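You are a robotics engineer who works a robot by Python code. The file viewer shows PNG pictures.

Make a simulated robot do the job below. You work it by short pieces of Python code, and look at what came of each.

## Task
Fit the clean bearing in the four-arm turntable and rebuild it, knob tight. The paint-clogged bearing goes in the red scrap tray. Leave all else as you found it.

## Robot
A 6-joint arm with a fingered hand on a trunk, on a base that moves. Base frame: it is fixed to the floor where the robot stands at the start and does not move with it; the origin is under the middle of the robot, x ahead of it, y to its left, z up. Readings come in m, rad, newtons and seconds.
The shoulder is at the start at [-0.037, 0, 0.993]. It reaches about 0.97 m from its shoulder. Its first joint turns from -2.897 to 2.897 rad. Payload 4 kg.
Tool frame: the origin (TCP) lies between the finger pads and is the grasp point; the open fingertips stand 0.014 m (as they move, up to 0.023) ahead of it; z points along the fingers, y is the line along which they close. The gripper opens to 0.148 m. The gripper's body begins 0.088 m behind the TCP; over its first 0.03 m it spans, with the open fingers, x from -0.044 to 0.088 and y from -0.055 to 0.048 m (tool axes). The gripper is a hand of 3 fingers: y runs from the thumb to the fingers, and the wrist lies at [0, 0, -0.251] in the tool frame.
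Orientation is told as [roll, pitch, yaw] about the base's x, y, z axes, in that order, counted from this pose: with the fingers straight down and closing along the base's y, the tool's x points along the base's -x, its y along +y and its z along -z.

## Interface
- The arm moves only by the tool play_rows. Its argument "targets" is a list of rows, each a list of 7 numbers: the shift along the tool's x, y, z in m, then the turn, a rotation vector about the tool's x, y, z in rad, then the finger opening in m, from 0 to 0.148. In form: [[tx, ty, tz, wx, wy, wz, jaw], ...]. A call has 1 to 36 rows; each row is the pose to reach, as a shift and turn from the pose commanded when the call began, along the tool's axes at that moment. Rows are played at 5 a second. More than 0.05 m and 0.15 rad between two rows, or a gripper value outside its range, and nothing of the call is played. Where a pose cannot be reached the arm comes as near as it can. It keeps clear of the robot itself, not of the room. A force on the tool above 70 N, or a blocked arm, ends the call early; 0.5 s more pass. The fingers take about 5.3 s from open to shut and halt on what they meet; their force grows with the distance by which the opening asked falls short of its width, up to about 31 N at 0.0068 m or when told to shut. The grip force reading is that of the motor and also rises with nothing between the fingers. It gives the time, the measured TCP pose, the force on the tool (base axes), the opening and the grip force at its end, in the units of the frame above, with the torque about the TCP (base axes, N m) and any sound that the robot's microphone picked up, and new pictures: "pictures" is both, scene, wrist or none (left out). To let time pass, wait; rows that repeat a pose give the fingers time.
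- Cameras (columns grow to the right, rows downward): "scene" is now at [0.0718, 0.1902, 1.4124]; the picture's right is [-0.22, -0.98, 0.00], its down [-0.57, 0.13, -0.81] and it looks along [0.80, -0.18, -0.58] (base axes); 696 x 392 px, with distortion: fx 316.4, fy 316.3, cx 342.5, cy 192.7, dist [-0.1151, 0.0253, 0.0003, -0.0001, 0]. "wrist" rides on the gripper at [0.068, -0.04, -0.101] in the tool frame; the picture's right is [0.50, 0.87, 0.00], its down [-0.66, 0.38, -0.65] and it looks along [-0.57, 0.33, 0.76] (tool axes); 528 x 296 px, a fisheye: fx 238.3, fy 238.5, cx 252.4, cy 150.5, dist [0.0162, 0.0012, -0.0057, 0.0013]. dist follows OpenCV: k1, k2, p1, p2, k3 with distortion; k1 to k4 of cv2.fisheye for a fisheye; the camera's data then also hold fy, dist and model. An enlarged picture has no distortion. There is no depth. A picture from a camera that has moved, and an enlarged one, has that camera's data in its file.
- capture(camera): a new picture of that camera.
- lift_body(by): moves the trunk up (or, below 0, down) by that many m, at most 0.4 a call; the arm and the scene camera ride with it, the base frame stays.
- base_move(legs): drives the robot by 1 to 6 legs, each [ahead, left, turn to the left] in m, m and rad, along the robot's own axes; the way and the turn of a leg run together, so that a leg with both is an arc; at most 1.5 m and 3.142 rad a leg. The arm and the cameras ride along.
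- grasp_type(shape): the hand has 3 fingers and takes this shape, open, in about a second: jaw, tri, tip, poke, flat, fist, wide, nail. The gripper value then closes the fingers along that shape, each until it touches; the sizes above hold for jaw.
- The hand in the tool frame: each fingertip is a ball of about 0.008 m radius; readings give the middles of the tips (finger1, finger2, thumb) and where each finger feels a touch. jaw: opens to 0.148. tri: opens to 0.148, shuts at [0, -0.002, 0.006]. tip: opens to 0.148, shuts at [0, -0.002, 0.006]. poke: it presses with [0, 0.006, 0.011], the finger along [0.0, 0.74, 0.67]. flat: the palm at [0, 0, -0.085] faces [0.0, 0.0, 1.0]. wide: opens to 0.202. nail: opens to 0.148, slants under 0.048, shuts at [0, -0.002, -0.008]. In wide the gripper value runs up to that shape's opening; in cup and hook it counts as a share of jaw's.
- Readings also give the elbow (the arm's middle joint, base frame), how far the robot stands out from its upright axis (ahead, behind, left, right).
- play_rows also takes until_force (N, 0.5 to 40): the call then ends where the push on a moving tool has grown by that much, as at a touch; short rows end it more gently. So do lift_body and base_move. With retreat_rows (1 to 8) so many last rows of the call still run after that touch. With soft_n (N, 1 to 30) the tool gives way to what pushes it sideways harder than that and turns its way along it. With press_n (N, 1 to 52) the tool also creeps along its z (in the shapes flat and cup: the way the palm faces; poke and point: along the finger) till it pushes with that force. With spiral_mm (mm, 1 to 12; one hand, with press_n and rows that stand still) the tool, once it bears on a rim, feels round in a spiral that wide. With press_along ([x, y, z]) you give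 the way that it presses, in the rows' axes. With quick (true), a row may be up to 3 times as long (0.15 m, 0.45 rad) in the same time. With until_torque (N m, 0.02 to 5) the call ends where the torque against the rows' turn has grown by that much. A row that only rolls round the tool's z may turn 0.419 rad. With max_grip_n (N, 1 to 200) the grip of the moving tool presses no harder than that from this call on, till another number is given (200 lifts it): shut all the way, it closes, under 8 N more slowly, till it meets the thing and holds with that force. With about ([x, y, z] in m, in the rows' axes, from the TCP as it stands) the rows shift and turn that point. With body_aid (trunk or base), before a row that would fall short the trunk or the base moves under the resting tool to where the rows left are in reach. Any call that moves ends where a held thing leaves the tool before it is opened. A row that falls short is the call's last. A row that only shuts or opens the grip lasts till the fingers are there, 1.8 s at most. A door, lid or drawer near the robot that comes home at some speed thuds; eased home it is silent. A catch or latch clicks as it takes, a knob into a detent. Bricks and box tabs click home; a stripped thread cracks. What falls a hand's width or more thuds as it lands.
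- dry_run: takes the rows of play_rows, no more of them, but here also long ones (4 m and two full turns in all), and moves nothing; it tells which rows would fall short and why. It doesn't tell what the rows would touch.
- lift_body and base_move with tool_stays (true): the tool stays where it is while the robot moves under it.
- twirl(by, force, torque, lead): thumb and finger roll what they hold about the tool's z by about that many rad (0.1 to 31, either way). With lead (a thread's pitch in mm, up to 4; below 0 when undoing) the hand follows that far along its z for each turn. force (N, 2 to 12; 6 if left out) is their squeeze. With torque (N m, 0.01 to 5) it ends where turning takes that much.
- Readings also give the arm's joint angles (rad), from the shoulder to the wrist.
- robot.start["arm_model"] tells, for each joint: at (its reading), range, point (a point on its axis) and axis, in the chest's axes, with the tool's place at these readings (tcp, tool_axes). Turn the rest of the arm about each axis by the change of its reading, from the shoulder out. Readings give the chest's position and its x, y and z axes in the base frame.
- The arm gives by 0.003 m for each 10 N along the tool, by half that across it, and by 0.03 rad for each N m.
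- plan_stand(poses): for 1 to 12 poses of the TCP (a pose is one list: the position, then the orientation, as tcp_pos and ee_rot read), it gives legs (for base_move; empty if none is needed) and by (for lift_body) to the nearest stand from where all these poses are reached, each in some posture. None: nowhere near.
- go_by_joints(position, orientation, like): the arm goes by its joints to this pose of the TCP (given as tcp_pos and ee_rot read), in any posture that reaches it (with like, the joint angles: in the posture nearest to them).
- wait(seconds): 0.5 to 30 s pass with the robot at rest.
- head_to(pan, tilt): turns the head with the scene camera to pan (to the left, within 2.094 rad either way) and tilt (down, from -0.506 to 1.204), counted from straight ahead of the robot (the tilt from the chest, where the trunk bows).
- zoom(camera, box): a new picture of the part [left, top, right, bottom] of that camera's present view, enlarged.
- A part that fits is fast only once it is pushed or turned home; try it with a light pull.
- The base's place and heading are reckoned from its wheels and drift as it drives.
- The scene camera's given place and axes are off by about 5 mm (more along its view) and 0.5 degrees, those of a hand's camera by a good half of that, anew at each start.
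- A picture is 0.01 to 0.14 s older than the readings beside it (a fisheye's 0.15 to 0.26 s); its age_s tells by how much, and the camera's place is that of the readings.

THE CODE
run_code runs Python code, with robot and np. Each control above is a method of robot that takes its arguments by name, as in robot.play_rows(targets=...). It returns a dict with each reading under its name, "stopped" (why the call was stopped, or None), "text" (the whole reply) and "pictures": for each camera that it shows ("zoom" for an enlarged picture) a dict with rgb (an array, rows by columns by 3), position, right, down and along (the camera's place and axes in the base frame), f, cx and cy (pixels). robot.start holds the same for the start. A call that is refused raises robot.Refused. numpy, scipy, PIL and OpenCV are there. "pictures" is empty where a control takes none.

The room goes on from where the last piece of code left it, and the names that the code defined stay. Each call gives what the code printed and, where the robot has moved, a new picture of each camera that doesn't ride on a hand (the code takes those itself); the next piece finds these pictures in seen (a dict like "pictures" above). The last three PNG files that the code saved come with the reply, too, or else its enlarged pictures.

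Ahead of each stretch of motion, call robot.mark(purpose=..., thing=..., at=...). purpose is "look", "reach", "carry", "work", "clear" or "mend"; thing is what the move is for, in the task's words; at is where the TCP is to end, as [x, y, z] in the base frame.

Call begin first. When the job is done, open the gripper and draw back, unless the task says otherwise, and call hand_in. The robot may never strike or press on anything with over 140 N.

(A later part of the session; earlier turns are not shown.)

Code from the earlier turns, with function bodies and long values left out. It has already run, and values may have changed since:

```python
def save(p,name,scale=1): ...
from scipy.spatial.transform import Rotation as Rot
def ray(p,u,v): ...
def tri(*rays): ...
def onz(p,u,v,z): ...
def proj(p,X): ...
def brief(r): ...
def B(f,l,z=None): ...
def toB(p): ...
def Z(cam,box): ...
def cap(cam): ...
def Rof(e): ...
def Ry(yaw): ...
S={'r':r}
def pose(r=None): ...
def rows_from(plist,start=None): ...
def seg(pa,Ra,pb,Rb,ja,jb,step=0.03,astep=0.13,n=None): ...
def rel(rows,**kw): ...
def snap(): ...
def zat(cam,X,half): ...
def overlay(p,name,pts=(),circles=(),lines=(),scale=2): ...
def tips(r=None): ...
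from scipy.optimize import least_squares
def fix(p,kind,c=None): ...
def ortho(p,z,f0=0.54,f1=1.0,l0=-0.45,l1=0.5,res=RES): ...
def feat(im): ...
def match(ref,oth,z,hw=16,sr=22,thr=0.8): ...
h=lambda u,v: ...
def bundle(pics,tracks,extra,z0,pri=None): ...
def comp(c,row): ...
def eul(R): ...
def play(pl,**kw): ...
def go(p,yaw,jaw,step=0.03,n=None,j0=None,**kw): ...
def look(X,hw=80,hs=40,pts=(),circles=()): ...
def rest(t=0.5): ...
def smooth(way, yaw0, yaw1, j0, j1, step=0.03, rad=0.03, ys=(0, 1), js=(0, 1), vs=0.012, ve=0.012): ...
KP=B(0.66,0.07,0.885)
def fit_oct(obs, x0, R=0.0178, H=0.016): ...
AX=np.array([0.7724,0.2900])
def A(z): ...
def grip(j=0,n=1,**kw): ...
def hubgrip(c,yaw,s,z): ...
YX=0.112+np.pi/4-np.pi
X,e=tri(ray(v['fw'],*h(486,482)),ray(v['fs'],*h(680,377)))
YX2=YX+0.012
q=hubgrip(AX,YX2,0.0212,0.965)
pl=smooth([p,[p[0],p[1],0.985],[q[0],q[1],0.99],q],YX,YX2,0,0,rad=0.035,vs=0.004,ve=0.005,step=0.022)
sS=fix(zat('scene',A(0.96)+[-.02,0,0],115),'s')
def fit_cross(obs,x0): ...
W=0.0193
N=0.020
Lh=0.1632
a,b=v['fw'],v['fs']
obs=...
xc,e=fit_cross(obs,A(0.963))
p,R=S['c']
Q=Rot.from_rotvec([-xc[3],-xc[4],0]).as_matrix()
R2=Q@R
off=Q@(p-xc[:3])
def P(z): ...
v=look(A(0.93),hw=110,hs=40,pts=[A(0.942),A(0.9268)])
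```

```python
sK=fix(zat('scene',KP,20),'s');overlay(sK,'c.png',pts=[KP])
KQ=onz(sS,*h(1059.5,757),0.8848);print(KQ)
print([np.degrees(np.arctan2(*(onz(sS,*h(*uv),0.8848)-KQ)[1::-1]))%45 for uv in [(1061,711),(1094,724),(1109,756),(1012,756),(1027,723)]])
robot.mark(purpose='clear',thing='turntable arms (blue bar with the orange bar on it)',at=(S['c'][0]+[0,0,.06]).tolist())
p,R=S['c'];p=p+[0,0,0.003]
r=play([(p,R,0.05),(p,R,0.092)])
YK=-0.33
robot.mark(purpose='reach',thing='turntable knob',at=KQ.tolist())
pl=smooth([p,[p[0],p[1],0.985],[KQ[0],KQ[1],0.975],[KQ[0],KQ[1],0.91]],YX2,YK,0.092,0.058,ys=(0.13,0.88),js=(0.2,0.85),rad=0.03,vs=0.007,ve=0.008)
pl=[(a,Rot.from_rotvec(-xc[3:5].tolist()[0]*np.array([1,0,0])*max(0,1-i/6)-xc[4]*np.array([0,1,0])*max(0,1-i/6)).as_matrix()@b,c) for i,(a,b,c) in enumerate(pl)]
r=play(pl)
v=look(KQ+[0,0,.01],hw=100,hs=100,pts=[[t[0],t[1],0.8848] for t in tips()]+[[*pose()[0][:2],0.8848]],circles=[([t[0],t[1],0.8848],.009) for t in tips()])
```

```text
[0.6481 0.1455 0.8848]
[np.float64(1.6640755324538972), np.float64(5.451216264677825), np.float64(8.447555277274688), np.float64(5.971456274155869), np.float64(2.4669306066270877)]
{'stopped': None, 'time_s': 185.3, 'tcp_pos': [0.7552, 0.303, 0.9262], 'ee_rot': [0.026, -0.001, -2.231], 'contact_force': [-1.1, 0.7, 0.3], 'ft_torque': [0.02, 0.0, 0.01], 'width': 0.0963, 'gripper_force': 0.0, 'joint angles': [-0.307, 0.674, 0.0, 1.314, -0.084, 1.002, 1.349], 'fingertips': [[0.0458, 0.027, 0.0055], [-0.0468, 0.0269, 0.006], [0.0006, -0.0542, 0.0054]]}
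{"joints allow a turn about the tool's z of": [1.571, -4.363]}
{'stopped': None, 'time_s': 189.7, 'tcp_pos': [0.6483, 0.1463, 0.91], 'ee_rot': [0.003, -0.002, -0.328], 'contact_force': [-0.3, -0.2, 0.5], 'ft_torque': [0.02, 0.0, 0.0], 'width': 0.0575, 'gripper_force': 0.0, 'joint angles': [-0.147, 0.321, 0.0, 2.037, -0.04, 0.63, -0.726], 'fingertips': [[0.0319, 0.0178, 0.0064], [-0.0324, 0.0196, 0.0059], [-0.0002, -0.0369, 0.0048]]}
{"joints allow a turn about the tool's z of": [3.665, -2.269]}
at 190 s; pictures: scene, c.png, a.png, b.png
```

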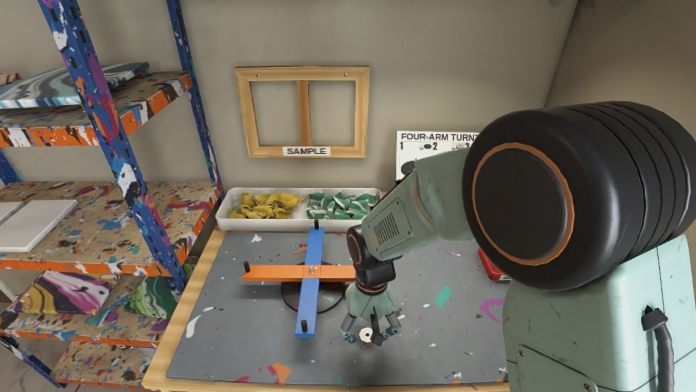

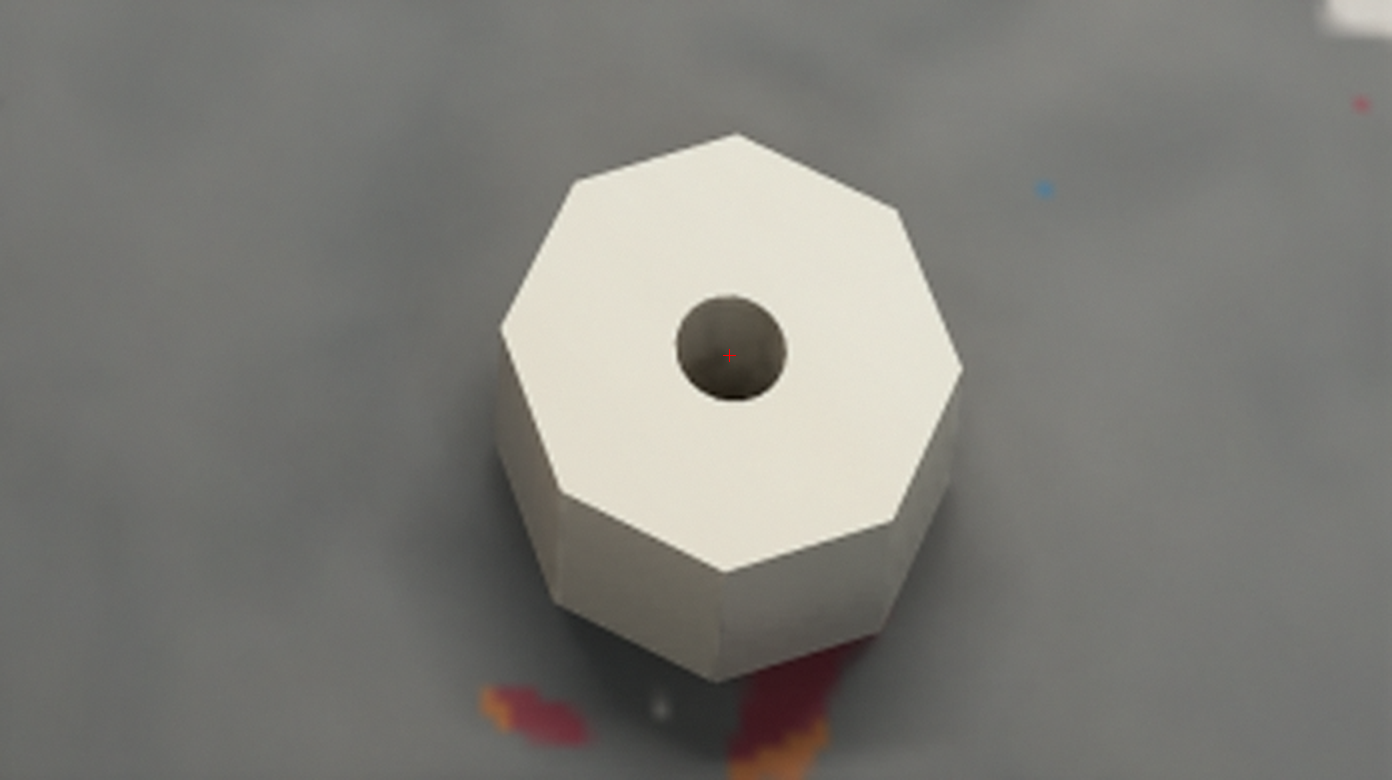

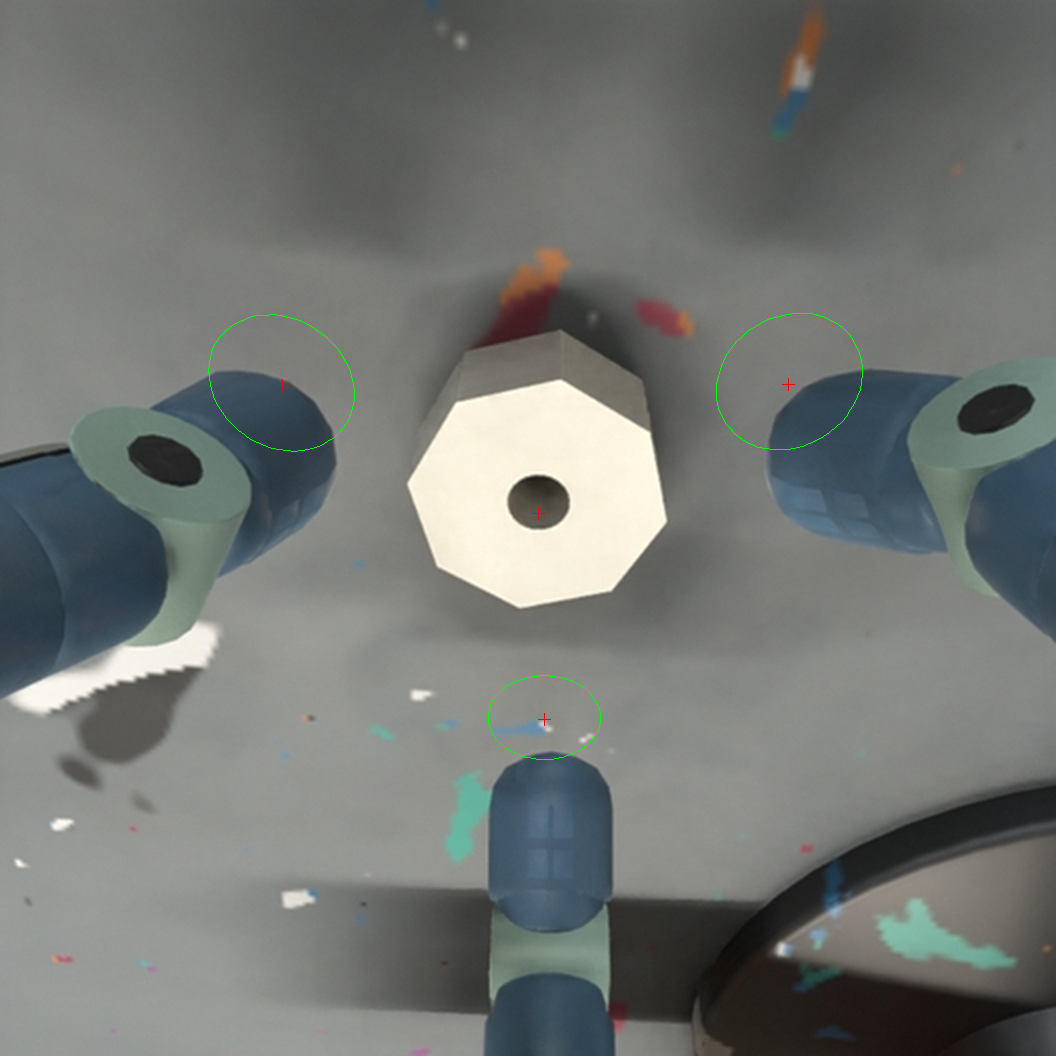

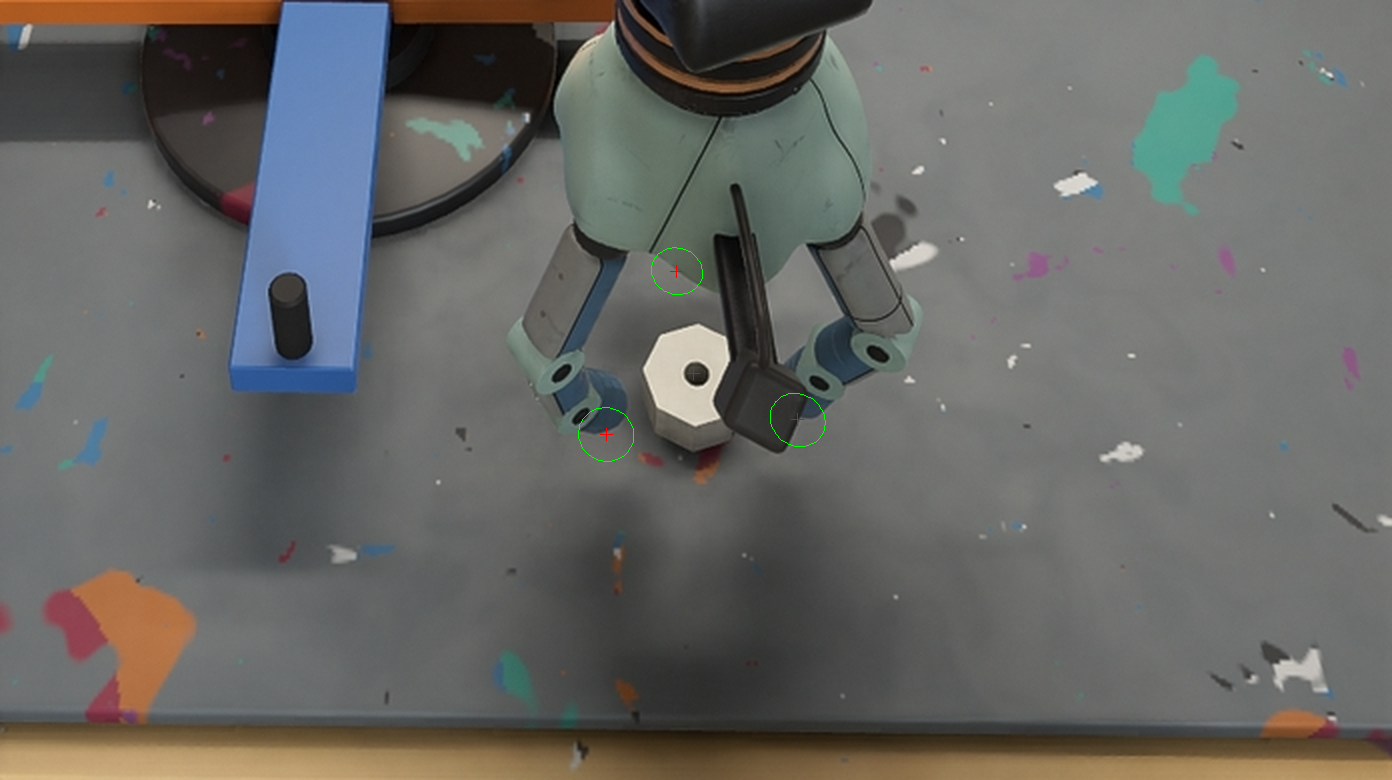

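```python
YK=-0.348
r=go([KQ[0]-0.0003,KQ[1]-0.0005,0.885],YK,0.052,step=0.008,until_force=4)
r=grip(0,1,max_grip_n=12)
if all(t is not None for t in r.get('touch',[None])):
    robot.mark(purpose='carry',thing='turntable knob',at=A(0.948).tolist())
    p=S['c'][0];YF=1.62
    pl=smooth([p,[p[0],p[1],0.975],A(0.985),A(0.9635)],YK,YF,0,0,ys=(0.12,0.92),rad=0.03,vs=0.006,ve=0.005)
    r=play(pl)
    if not r['stopped']: rest()
v=look(A(0.955),hw=70,hs=30,pts=[A(0.942),A(0.9635),A(0.9268)])
```

```text
{'stopped': None, 'time_s': 191.1, 'tcp_pos': [0.648, 0.1456, 0.8846], 'ee_rot': [0.002, -0.002, -0.347], 'contact_force': [0.3, 0.8, 0.5], 'ft_torque': [-0.01, 0.03, 0.01], 'width': 0.0525, 'gripper_force': 0.1, 'joint angles': [-0.143, 0.374, 0.0, 2.051, -0.042, 0.565, -0.705], 'fingertips': [[0.0289, 0.0172, 0.0063], [-0.0287, 0.0174, 0.0059], [-0.0001, -0.0339, 0.0047]]}
{"joints allow a turn about the tool's z of": [3.665, -2.269]}
{'stopped': None, 'time_s': 192.5, 'tcp_pos': [0.648, 0.1456, 0.8849], 'ee_rot': [0.002, -0.002, -0.347], 'contact_force': [0.0, -0.4, 0.6], 'ft_torque': [0.0, 0.05, -0.02], 'width': 0.0279, 'gripper_force': 12.0, 'joint angles': [-0.143, 0.372, 0.0, 2.051, -0.044, 0.565, -0.705], 'fingertips': [[0.0176, 0.0113, 0.0054], [-0.0181, 0.011, 0.0068], [-0.0002, -0.0235, 0.0061]]}
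{'mean force': [-0.38, 0.06, -0.02], 'touch': [[0.0149, 0.0072, 0.0053], [-0.0147, 0.0072, 0.0057], [0.0001, -0.0178, 0.0061]], "joints allow a turn about the tool's z of": [3.665, -2.269]}
{'stopped': None, 'time_s': 197.2, 'tcp_pos': [0.7722, 0.2906, 0.9623], 'ee_rot': [-0.002, -0.004, 1.617], 'contact_force': [-0.1, -0.5, -0.5], 'ft_torque': [-0.01, 0.03, 0.04], 'width': 0.0288, 'gripper_force': 11.7, 'joint angles': [-0.265, 0.649, 0.0, 1.243, -0.044, 1.1, -2.564], 'fingertips': [[0.0178, 0.0097, 0.0052], [-0.018, 0.011, 0.0059], [-0.0002, -0.0235, 0.0061]]}
{'touch': [[0.0148, 0.0068, 0.0059], [-0.015, 0.0075, 0.0055], [-0.0002, -0.0176, 0.0054]], "joints allow a turn about the tool's z of": [5.585, -0.349]}
{'stopped': None, 'time_s': 197.7, 'tcp_pos': [0.7722, 0.2905, 0.9625], 'ee_rot': [-0.003, -0.004, 1.615], 'contact_force': [-0.5, -0.3, -0.3], 'ft_torque': [0.02, -0.01, -0.02], 'width': 0.0288, 'gripper_force': 11.9, 'joint angles': [-0.265, 0.648, 0.0, 1.244, -0.044, 1.1, -2.564], 'fingertips': [[0.0179, 0.0111, 0.0048], [-0.018, 0.011, 0.0059], [-0.0002, -0.0235, 0.0061]]}
at 198 s; pictures: scene, a.png, b.png
```

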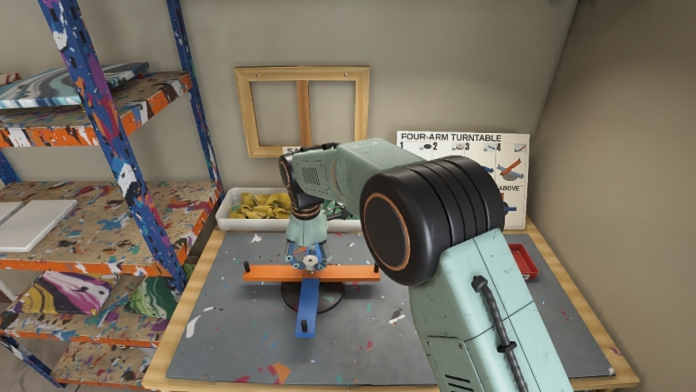

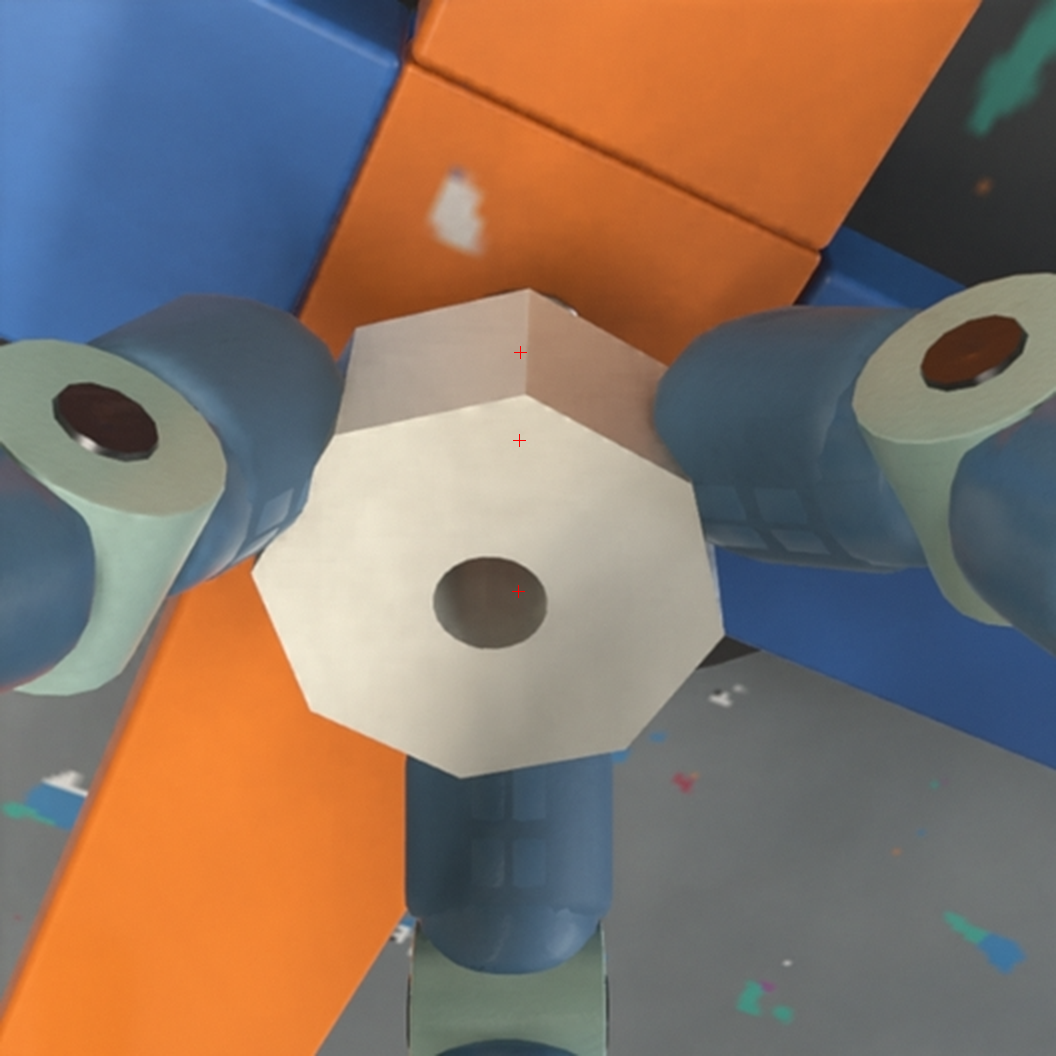

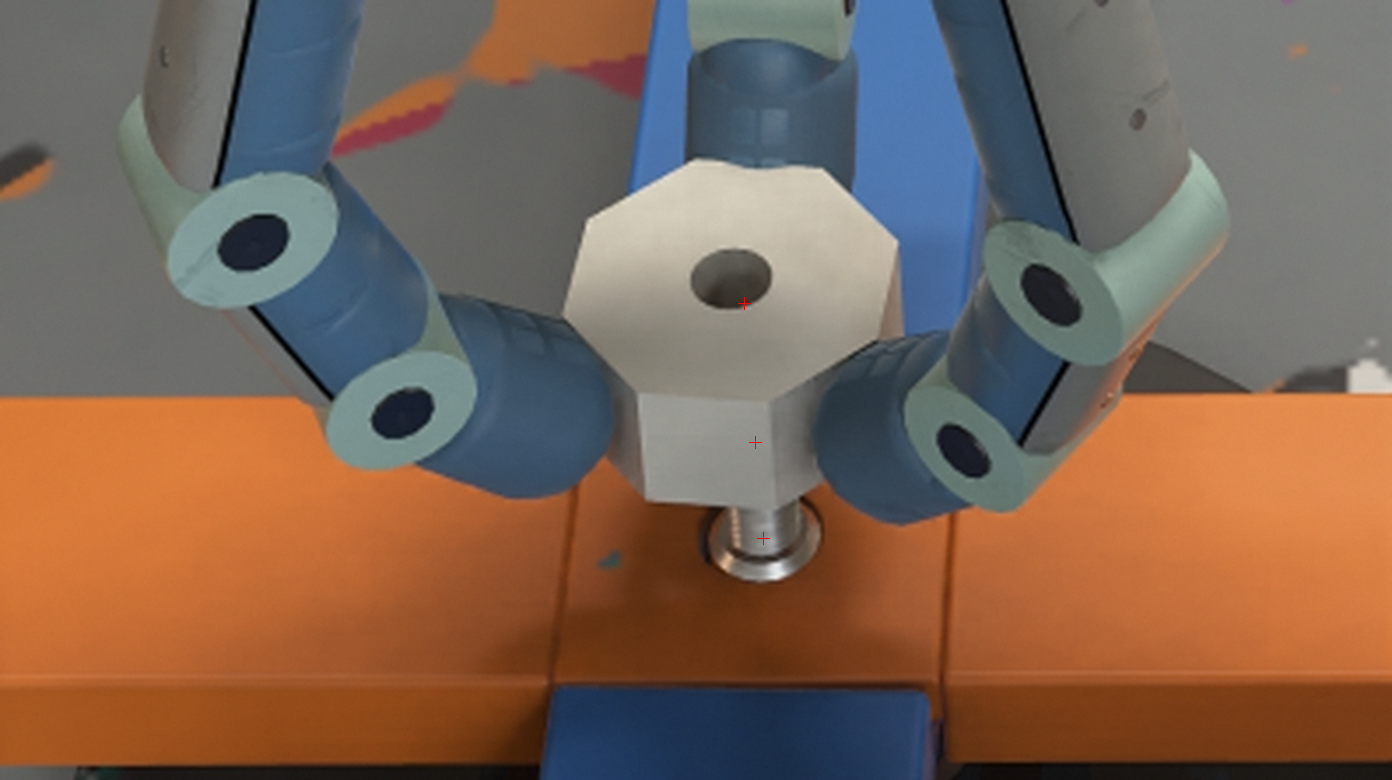

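```python
a,b=v['fw'],v['fs']
obs=[(a,uv,0) for uv in [(525,394),(692,483),(724,635),(626,749),(462,778),(312,711),(252,572),(335,435)]]+[(a,(530,288),1),(a,(356,328),1),(a,(490,602.5),-1)]
obs+=[(b,uv,0) for uv in [(695,158),(822,168),(898,241),(770,401),(638,391),(564,315),(588,218)]]+[(b,(646,499),1),(b,(776,509),1),(b,(731.5,279),-1)]
xk,e=fit_oct(obs,[.773,.291,.963]);print(xk,e)
p,R=pose();print(R.T@(xk[:3]-p),S['c'][0],eul(S['c'][1]))
print('bottom',xk[:3]+Rot.from_rotvec([xk[3],xk[4],0]).apply([0,0,-0.016]))
# check of the wrist camera against the bar's notch line
print([toB(onz(a,*h(*uv),0.9268))-toB(A(0.9268)) for uv in [(411,62),(823,253)]])
print([toB(onz(b,*h(*uv),0.9268))-toB(A(0.9268)) for uv in [(551,682),(941,680),(761,538)]])
```

```text
[0.7741 0.2913 0.965  0.0098 0.0211 0.4258] 1.1393180565003864
[-0.0007 -0.002  -0.0025] [0.7724 0.29   0.9635] [0.   0.   1.62]
bottom [0.7738 0.2915 0.949 ]
[array([ 0.0197, -0.0197,  0.    ]), array([-0.0195, -0.0205,  0.    ])]
[array([-0.0196,  0.0207,  0.    ]), array([-0.0189, -0.0205,  0.    ]), array([0.    , 0.0003, 0.    ])]
at 198 s; pictures: none, as the robot has not moved
```

```python
p,R=S['c'];p1=p+[-0.0015,-0.0016,-0.004]
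r=play(seg(p,R,p1,R,0,0,n=2)+seg(p1,R,p1+[0,0,-0.018],R,0,0,step=0.002),until_force=3.5)
v=look(A(0.945),hw=70,hs=30,pts=[A(0.942),A(0.9478),A(0.9268)])
```

```text
{'stopped': "stopped in row 12: the force on the tool changed by as much as was asked; the commanded pose now lies on the row's line, as far along as the tool got", 'time_s': 200.5, 'tcp_pos': [0.7712, 0.2881, 0.9464], 'ee_rot': [-0.003, -0.004, 1.615], 'contact_force': [-0.3, 0.4, 0.9], 'ft_torque': [0.03, 0.0, 0.0], 'width': 0.0294, 'gripper_force': 11.8, 'joint angles': [-0.264, 0.66, 0.0, 1.274, -0.044, 1.056, -2.564], 'fingertips': [[0.0179, 0.0101, 0.0048], [-0.0189, 0.0111, 0.0064], [-0.0002, -0.0235, 0.0061]]}

{'touch': [[0.0155, 0.0068, 0.0049], [-0.0142, 0.0068, 0.0049], [-0.0001, -0.0182, 0.006]], "joints allow a turn about the tool's z of": [5.585, -0.349], 'stopped in row 12': "the force on the tool changed by as much as was asked; the commanded pose now lies on the row's line, as far along as the tool got"}
at 201 s; pictures: scene, a.png, b.png
```

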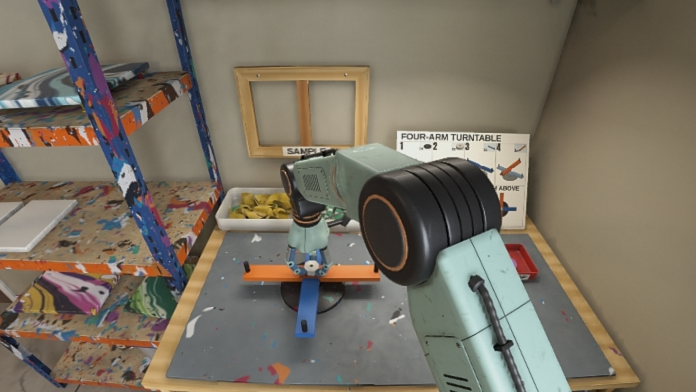

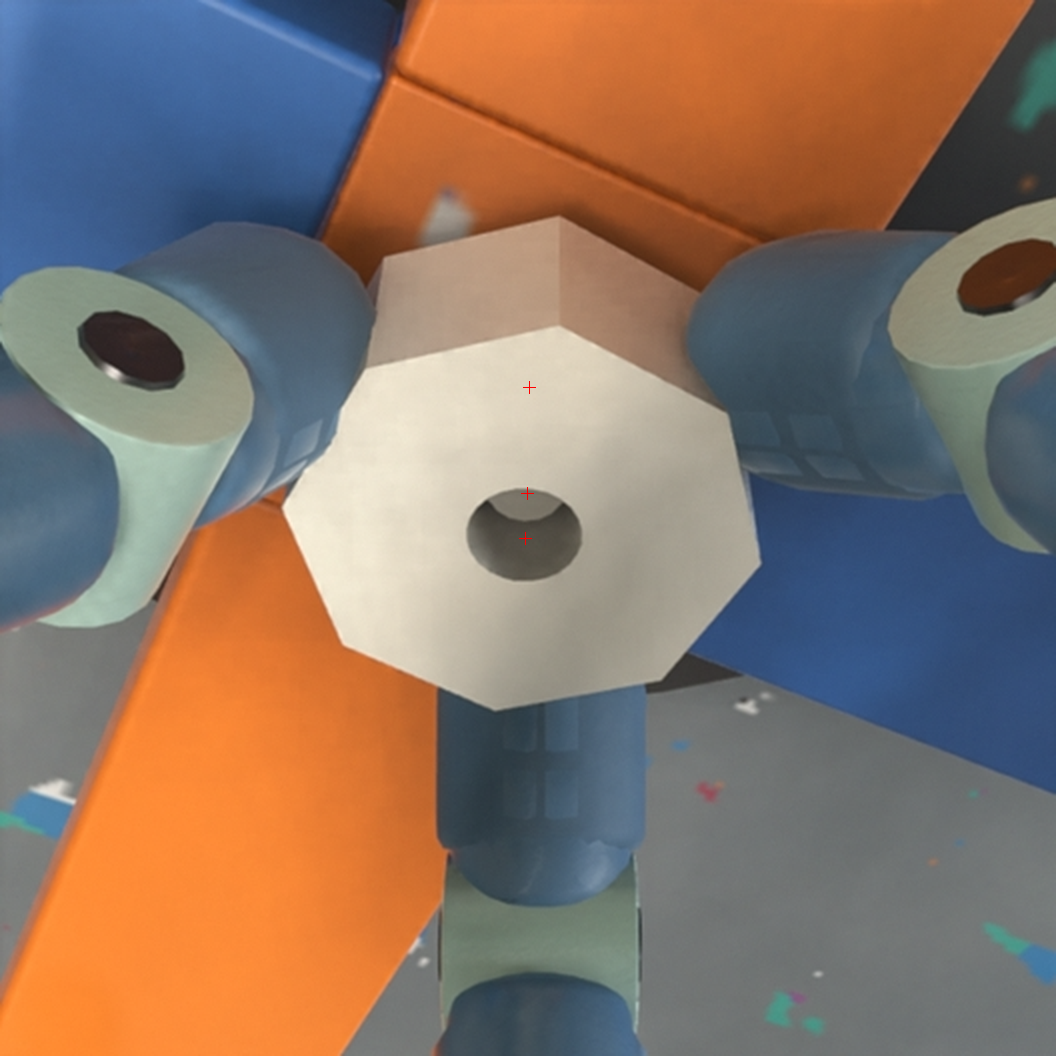

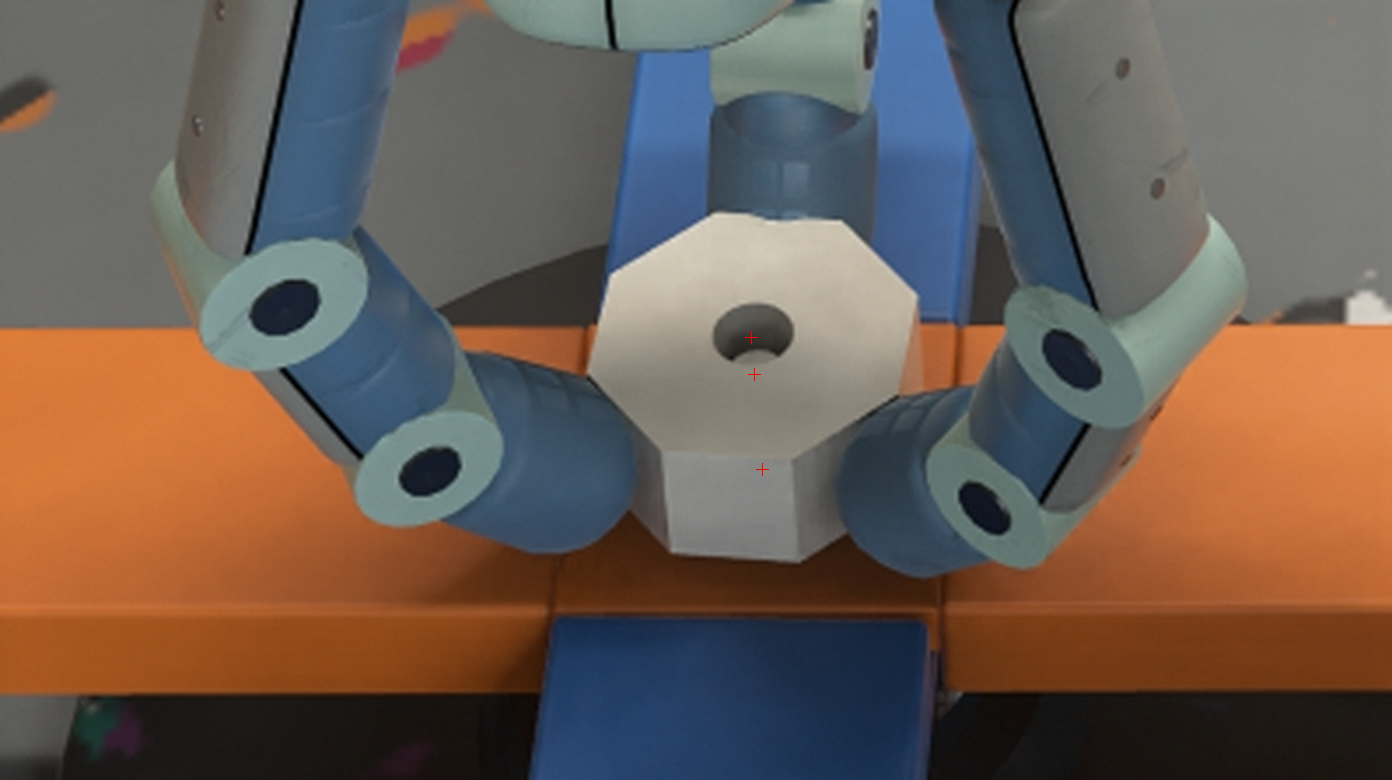

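```python
S['c']=(np.array([p1[0],p1[1],0.9466]),Ry(YF))
off=S['c'][0][:2]-AX
robot.mark(purpose='work',thing='turntable knob',at=A(0.944).tolist())
pl=[]
for i in range(1,37):
    a=-5.236*i/36;o=Rot.from_euler('z',a).apply([*off,0])*(1-0.3*i/36)
    pl.append((A(0.9466-0.0008*min(1,i/3)+a/6.283*0.00125)+o,Ry(YF+a),0))
rows=rows_from(pl,S['c'])
for i,q in enumerate(rows): q[3:6]=[0,0,5.236*(i+1)/36]
print(robot.dry_run(targets=rows)['text'])
r=robot.play_rows(targets=rows,until_torque=0.25);S['r']=r;print(r['text'])
S['c']=pose() if r['stopped'] else comp(S['c'],rows[-1])
v=look(A(0.945),hw=70,hs=30,pts=[A(0.942),A(0.9478),A(0.9268)])
```

```text
every row is in reach
fingertips at the last pose, as now bent (base frame): [[0.784, 0.272, 0.939], [0.752, 0.287, 0.938], [0.783, 0.309, 0.938]]
time_s: 208.1
tcp_pos: [0.7709, 0.2875, 0.9461]
ee_rot: [0.003, 0.004, 2.663]
contact_force: [-2.4, -1.5, 1.9]
ft_torque: [-0.06, 0.01, 0.06]
width: 0.0288
gripper_force: 12.1
shape: tip
fingertips: [[0.0187, 0.011, 0.0049], [-0.0189, 0.0111, 0.0064], [-0.0002, -0.0235, 0.0061]]
touch: [[0.0158, 0.0068, 0.0063], [-0.0154, 0.0066, 0.0058], [-0.0002, -0.0183, 0.0059]]
joint angles: [-0.264, 0.665, 0.0, 1.267, -0.051, 1.063, 2.672]
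elbow: [0.5113, 0.1024, 1.3298]
joints allow a turn about the tool's z of: [0.349, -5.585]
trunk travel left (down, up): [-0.253, 0.064]
robot x, y, heading: [0.2894, -0.0446, 0.341]
stands out: [0.673, 0.292, 0.352, 0.26]
chest position: [0.2308, -0.068, 1.106]
chest axes: [[0.9319, 0.3297, -0.1516], [-0.3335, 0.9427, 0.0001], [0.1429, 0.0505, 0.9884]]
head pan, tilt: [-0.222, 0.618]
at 208 s; pictures: scene, a.png, b.png
```

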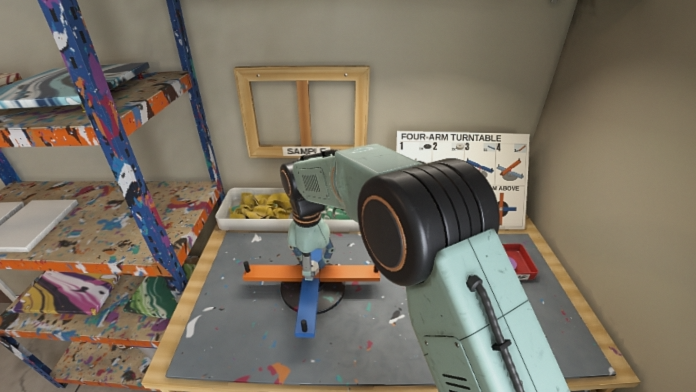

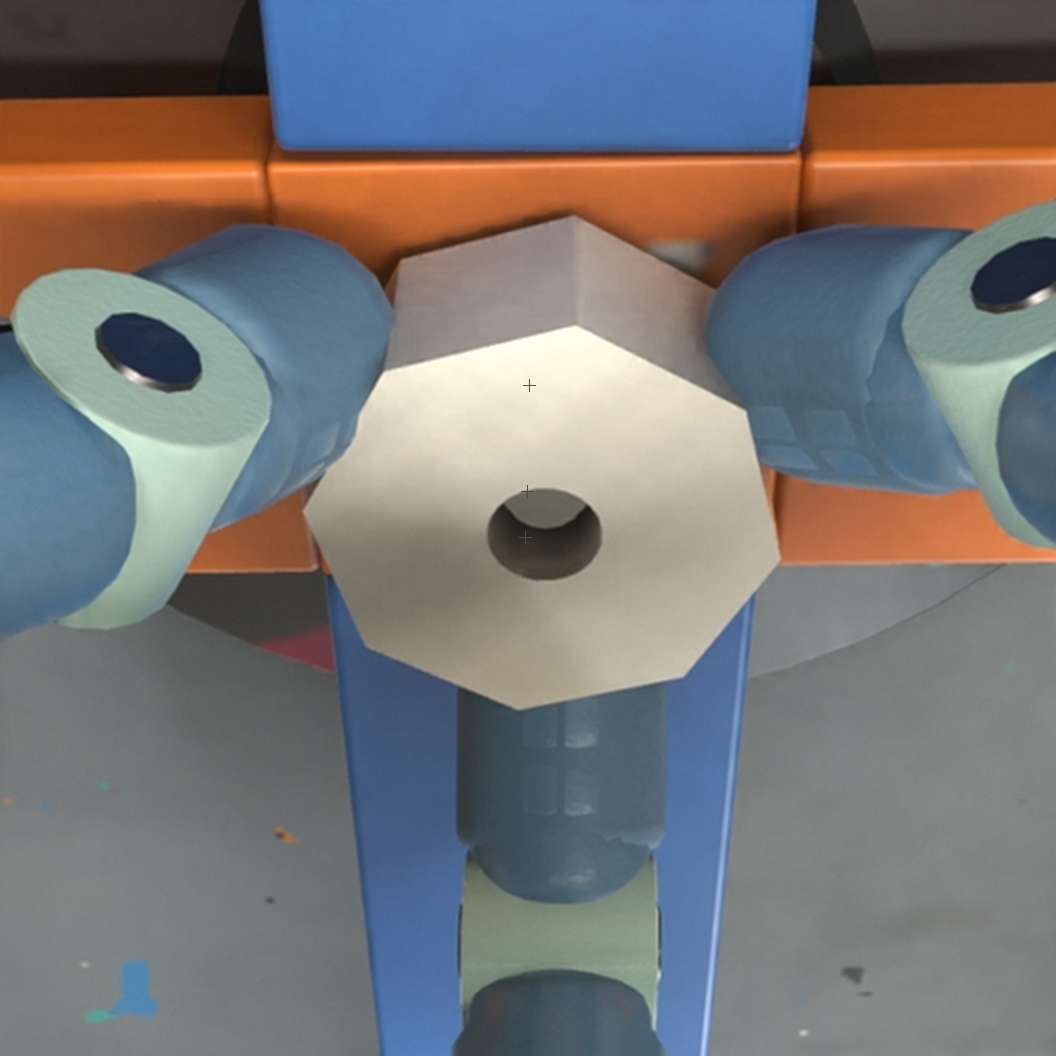

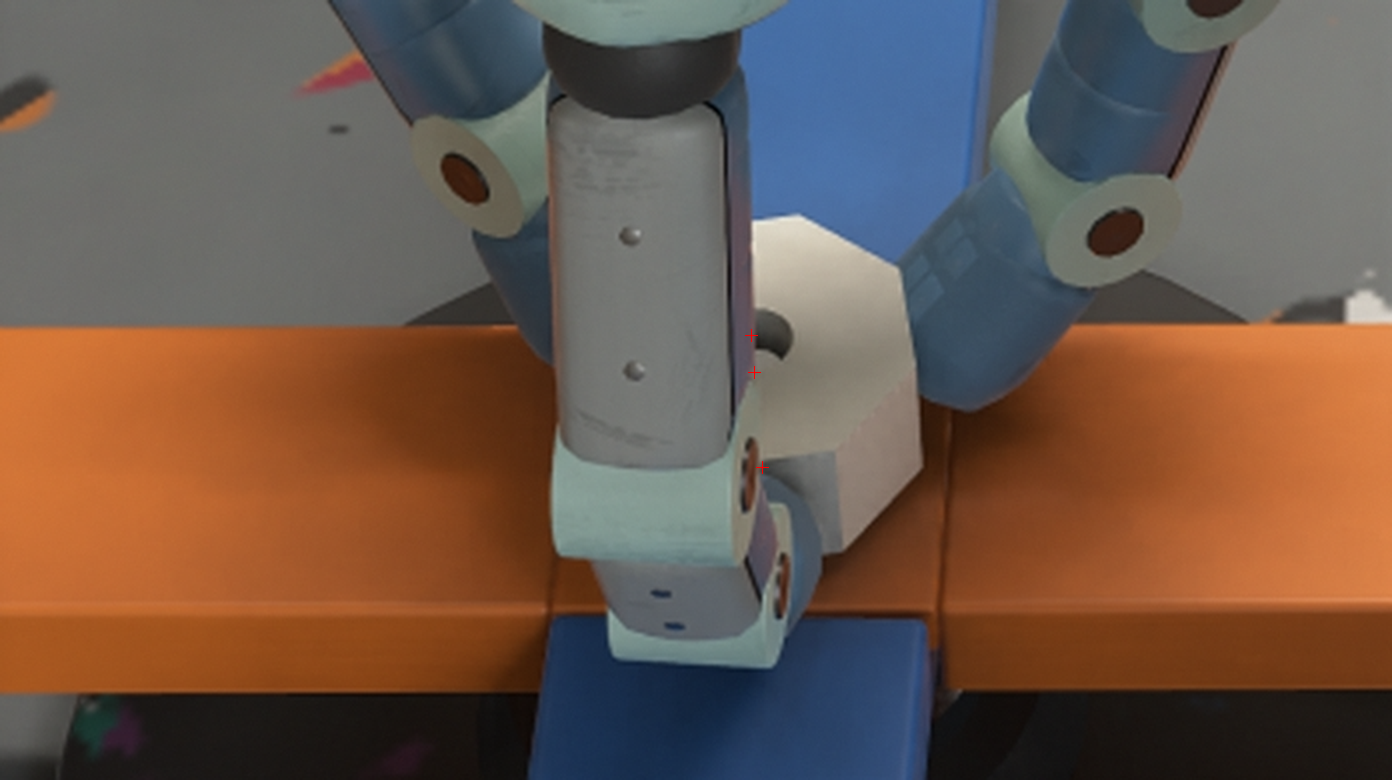

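```python
def windback(z,ang=5.236,force=12):
    p,R=S['c'];d=R.T@(A(z)-p)
    rows=[[0,0,0,0,0,0,0.047],[*d,0,0,-0.13,0.047]]
    n=int(np.ceil((ang-0.13)/0.40))
    rows+=[[*d,0,0,-(0.13+(ang-0.13)*i/n),0.047] for i in range(1,n+1)]
    r=rel(rows);brief(r)
    assert not r['stopped']
    S['c']=comp(S['c'],rows[-1])
    return grip(0,1,max_grip_n=force)
def stroke(ang=5.236,per=0.26,tq=0.2):
    for pr in (per,0.146):
        n=int(np.ceil(ang/pr))
        rows=[[0,0,0.00125*ang*i/n/6.283,0,0,ang*i/n,0] for i in range(1,n+1)]
        try: r=rel(rows,until_torque=tq);break
        except robot.Refused as e: print('refused',e)
    brief(r);print({k:v for k,v in r.items() if k not in robot.start and k!='text'})
    S['c']=(S['c'][0],pose()[1]) if r['stopped'] else comp(S['c'],rows[-1])
    return r
for z in (0.9462,0.9452):
    windback(z);r=stroke()
    if r['stopped']: break
v=look(A(0.945),hw=70,hs=30,pts=[A(0.942),A(0.9438),A(0.9268)])
```

```text
{'stopped': None, 'time_s': 212.5, 'tcp_pos': [0.7721, 0.2904, 0.9459], 'ee_rot': [-0.001, 0.001, 1.62], 'contact_force': [-0.2, 0.1, 0.4], 'ft_torque': [0.03, -0.02, -0.01], 'width': 0.0465, 'gripper_force': 0.0, 'joint angles': [-0.264, 0.67, 0.0, 1.257, -0.045, 1.068, -2.567], 'fingertips': [[0.0275, 0.0163, 0.0062], [-0.0266, 0.0158, 0.0058], [0.0004, -0.0318, 0.0064]]}
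{'stopped': None, 'time_s': 213.7, 'tcp_pos': [0.7719, 0.2907, 0.9448], 'ee_rot': [-0.001, 0.001, 1.62], 'contact_force': [-0.3, 0.5, -0.4], 'ft_torque': [-0.03, 0.01, 0.01], 'width': 0.0289, 'gripper_force': 8.8, 'joint angles': [-0.264, 0.67, 0.0, 1.257, -0.045, 1.068, -2.567], 'fingertips': [[0.0196, 0.0124, 0.0057], [-0.0184, 0.0109, 0.0056], [0.0, -0.0216, 0.0048]]}
{'mean force': [-0.2, -0.17, 0.14], 'touch': [[0.0145, 0.0089, 0.0065], [-0.0129, 0.009, 0.0062], [0.001, -0.0174, 0.0056]], "joints allow a turn about the tool's z of": [5.585, -0.349]}
{'stopped': None, 'time_s': 218.4, 'tcp_pos': [0.7723, 0.2903, 0.9423], 'ee_rot': [0.004, 0.0, 2.661], 'contact_force': [-2.8, -0.5, 0.7], 'ft_torque': [-0.01, 0.0, 0.01], 'width': 0.0288, 'gripper_force': 11.6, 'joint angles': [-0.265, 0.672, 0.0, 1.258, -0.049, 1.068, 2.677], 'fingertips': [[0.0195, 0.011, 0.0061], [-0.0184, 0.0128, 0.0058], [0.0001, -0.0214, 0.0049]]}
{'touch': [[0.0158, 0.0104, 0.006], [-0.0134, 0.0091, 0.0054], [0.0025, -0.0157, 0.0045]], "joints allow a turn about the tool's z of": [0.349, -5.585]}
{'stopped': None, 'time_s': 222.7, 'tcp_pos': [0.7728, 0.291, 0.9443], 'ee_rot': [-0.002, 0.001, 1.625], 'contact_force': [-0.4, -1.0, -0.1], 'ft_torque': [-0.02, -0.01, 0.0], 'width': 0.0472, 'gripper_force': 0.0, 'joint angles': [-0.265, 0.672, 0.0, 1.255, -0.047, 1.066, -2.571], 'fingertips': [[0.0263, 0.0162, 0.0056], [-0.029, 0.0156, 0.0059], [-0.0002, -0.0311, 0.0055]]}
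{'stopped': None, 'time_s': 224.1, 'tcp_pos': [0.7729, 0.2894, 0.9444], 'ee_rot': [0.001, 0.002, 1.622], 'contact_force': [0.5, -2.2, -0.2], 'ft_torque': [-0.06, 0.02, 0.03], 'width': 0.0272, 'gripper_force': 8.6, 'joint angles': [-0.264, 0.672, 0.0, 1.258, -0.047, 1.066, -2.567], 'fingertips': [[0.0199, 0.0113, 0.0062], [-0.0185, 0.0113, 0.0056], [-0.0008, -0.0215, 0.0061]]}
{'mean force': [0.33, -0.88, 0.11], 'touch': [[0.0144, 0.0095, 0.0067], [-0.0135, 0.0078, 0.0062], [-0.0012, -0.0176, 0.0055]], "joints allow a turn about the tool's z of": [5.585, -0.349]}
{'stopped': None, 'time_s': 229.4, 'tcp_pos': [0.7713, 0.2903, 0.943], 'ee_rot': [-0.001, 0.003, 2.667], 'contact_force': [0.1, -0.8, -0.4], 'ft_torque': [-0.03, -0.02, 0.01], 'width': 0.0267, 'gripper_force': 8.5, 'joint angles': [-0.265, 0.67, 0.0, 1.264, -0.049, 1.059, 2.672], 'fingertips': [[0.0196, 0.0123, 0.0072], [-0.0185, 0.0113, 0.0056], [0.0001, -0.0215, 0.0064]]}
{'touch': [[0.0148, 0.0101, 0.0062], [-0.0135, 0.0082, 0.0064], [-0.0006, -0.0154, 0.0058]], "joints allow a turn about the tool's z of": [0.349, -5.585]}
at 229 s; pictures: scene, a.png, b.png
```

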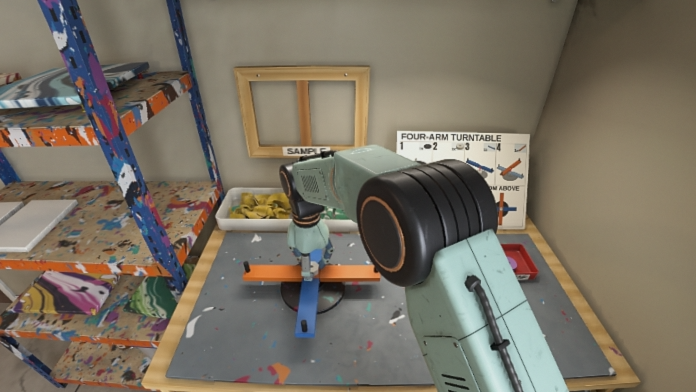

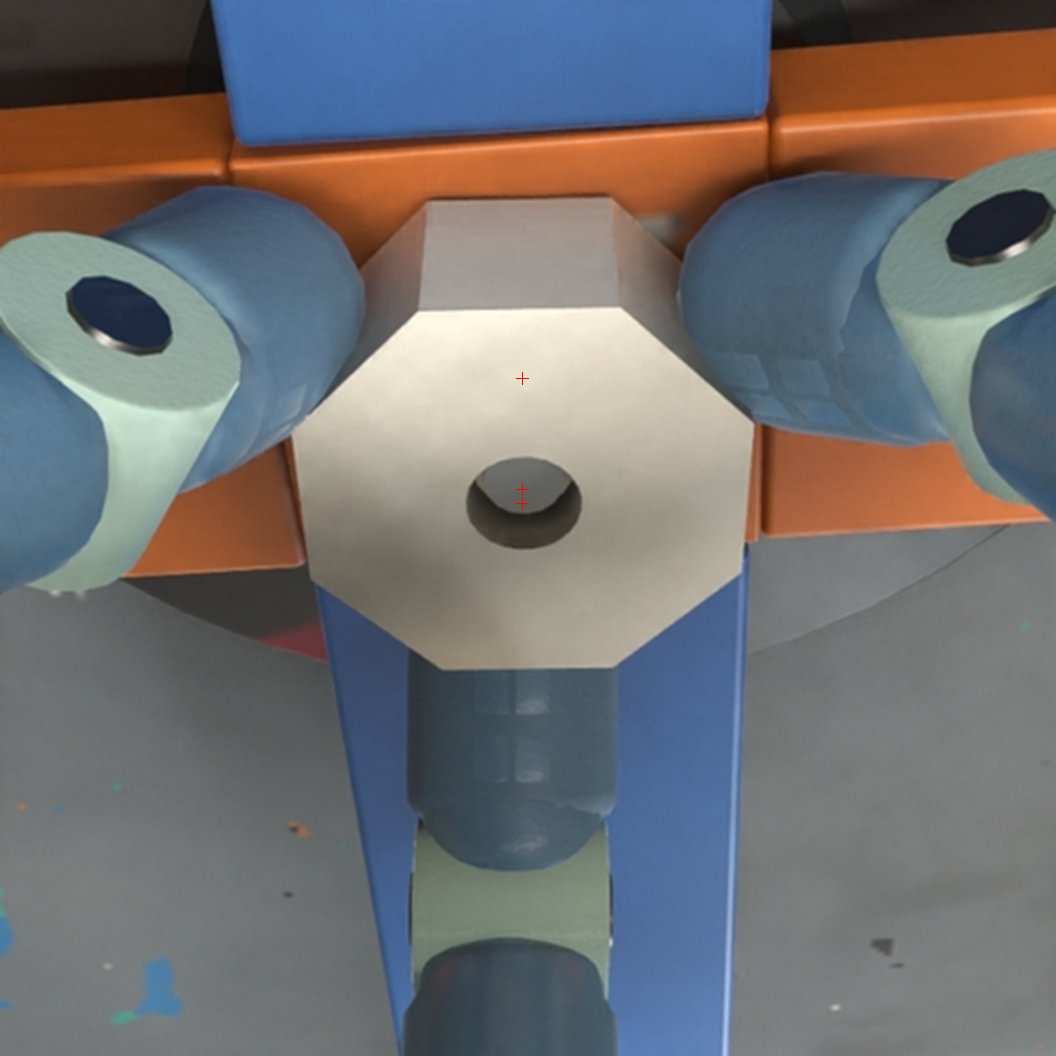

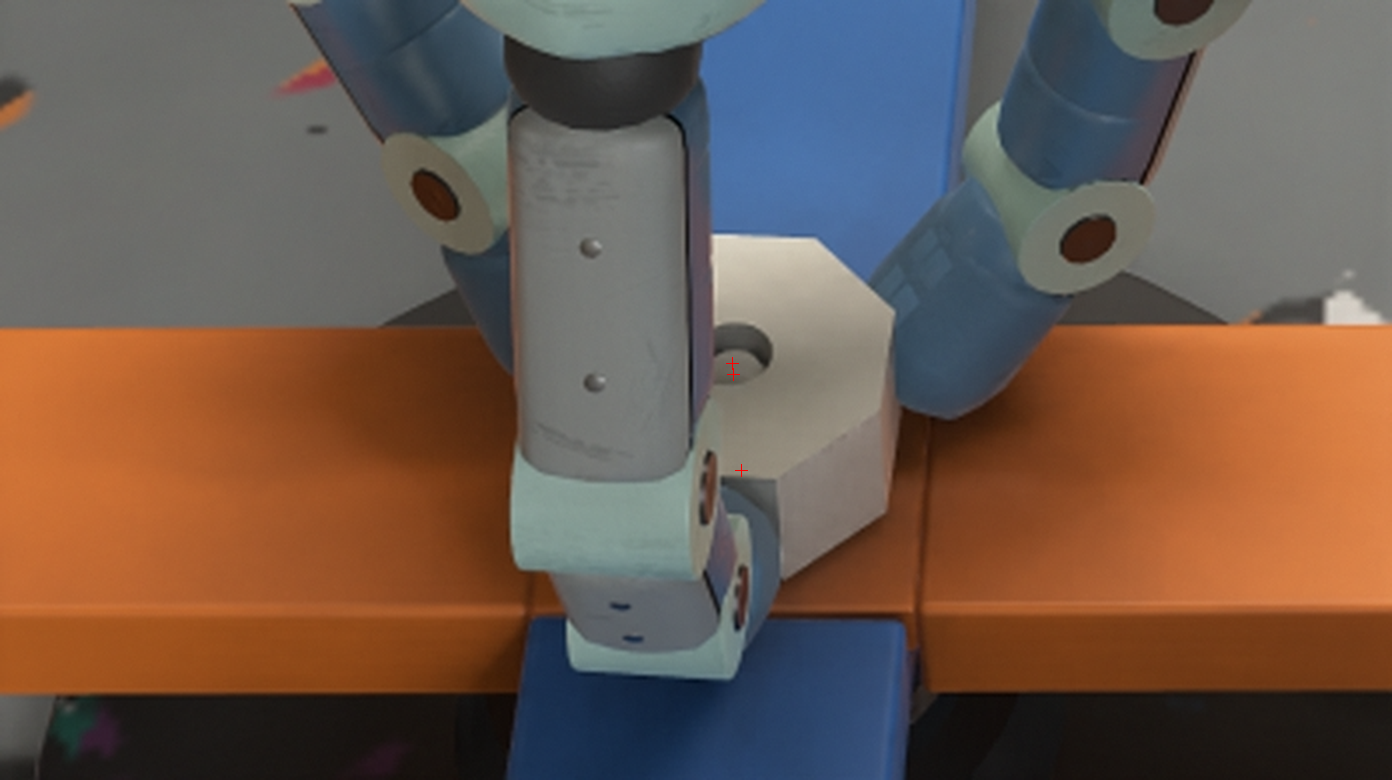

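```python
sT0=fix(zat('scene',A(0.9),60),'s')
windback(0.9448,force=22)
r=stroke(ang=5.0,per=0.14,tq=0.25)
rest()
v=look(A(0.94),hw=70,hs=60,pts=[A(0.942),A(0.9438),A(0.9268)])
```

```text
{'stopped': None, 'time_s': 233.6, 'tcp_pos': [0.7724, 0.2894, 0.9451], 'ee_rot': [-0.002, -0.003, 1.618], 'contact_force': [0.3, 0.4, 0.4], 'ft_torque': [0.02, 0.06, 0.04], 'width': 0.0472, 'gripper_force': 0.0, 'joint angles': [-0.265, 0.668, 0.0, 1.26, -0.045, 1.063, -2.566], 'fingertips': [[0.0278, 0.0158, 0.0061], [-0.0281, 0.016, 0.0054], [0.0002, -0.0306, 0.0064]]}
{'stopped': None, 'time_s': 235.0, 'tcp_pos': [0.7726, 0.2894, 0.9446], 'ee_rot': [-0.001, -0.003, 1.618], 'contact_force': [0.8, -0.3, -0.6], 'ft_torque': [0.01, -0.01, 0.01], 'width': 0.0281, 'gripper_force': 15.2, 'joint angles': [-0.265, 0.67, 0.0, 1.26, -0.045, 1.063, -2.566], 'fingertips': [[0.0199, 0.012, 0.0051], [-0.019, 0.0107, 0.0047], [-0.0002, -0.0206, 0.0062]]}
{'mean force': [0.18, -0.28, -0.02], 'touch': [[0.016, 0.0093, 0.0064], [-0.0154, 0.008, 0.0043], [0.0004, -0.0156, 0.0068]], "joints allow a turn about the tool's z of": [5.585, -0.349]}
{'stopped': 'stopped in row 24: the torque grew by the amount asked; the commanded pose is now the measured one', 'time_s': 240.6, 'tcp_pos': [0.7721, 0.2867, 0.9437], 'ee_rot': [-0.005, 0.0, -1.617], 'contact_force': [1.1, -3.7, 0.1], 'ft_torque': [0.03, 0.02, 0.2], 'width': 0.028, 'gripper_force': 21.7, 'joint angles': [-0.258, 0.668, 0.0, 1.265, -0.042, 1.065, 0.663], 'fingertips': [[0.0206, 0.0106, 0.0065], [-0.0178, 0.0108, 0.0046], [-0.0002, -0.0206, 0.0062]]}
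{'touch': [[0.0178, 0.0069, 0.0058], [-0.012, 0.0087, 0.0052], [0.0013, -0.0157, 0.006]], "joints allow a turn about the tool's z of": [2.269, -3.665], 'stopped in row 24': 'the torque grew by the amount asked; the commanded pose is now the measured one'}
{'stopped': None, 'time_s': 241.1, 'tcp_pos': [0.7721, 0.2867, 0.9437], 'ee_rot': [-0.003, 0.0, -1.617], 'contact_force': [0.5, -3.4, 0.0], 'ft_torque': [0.0, 0.02, 0.23], 'width': 0.028, 'gripper_force': 22.0, 'joint angles': [-0.258, 0.668, 0.0, 1.265, -0.042, 1.065, 0.663], 'fingertips': [[0.0206, 0.0106, 0.0065], [-0.0178, 0.0108, 0.0046], [-0.0002, -0.0206, 0.0062]]}
at 241 s; pictures: scene, a.png, b.png
```

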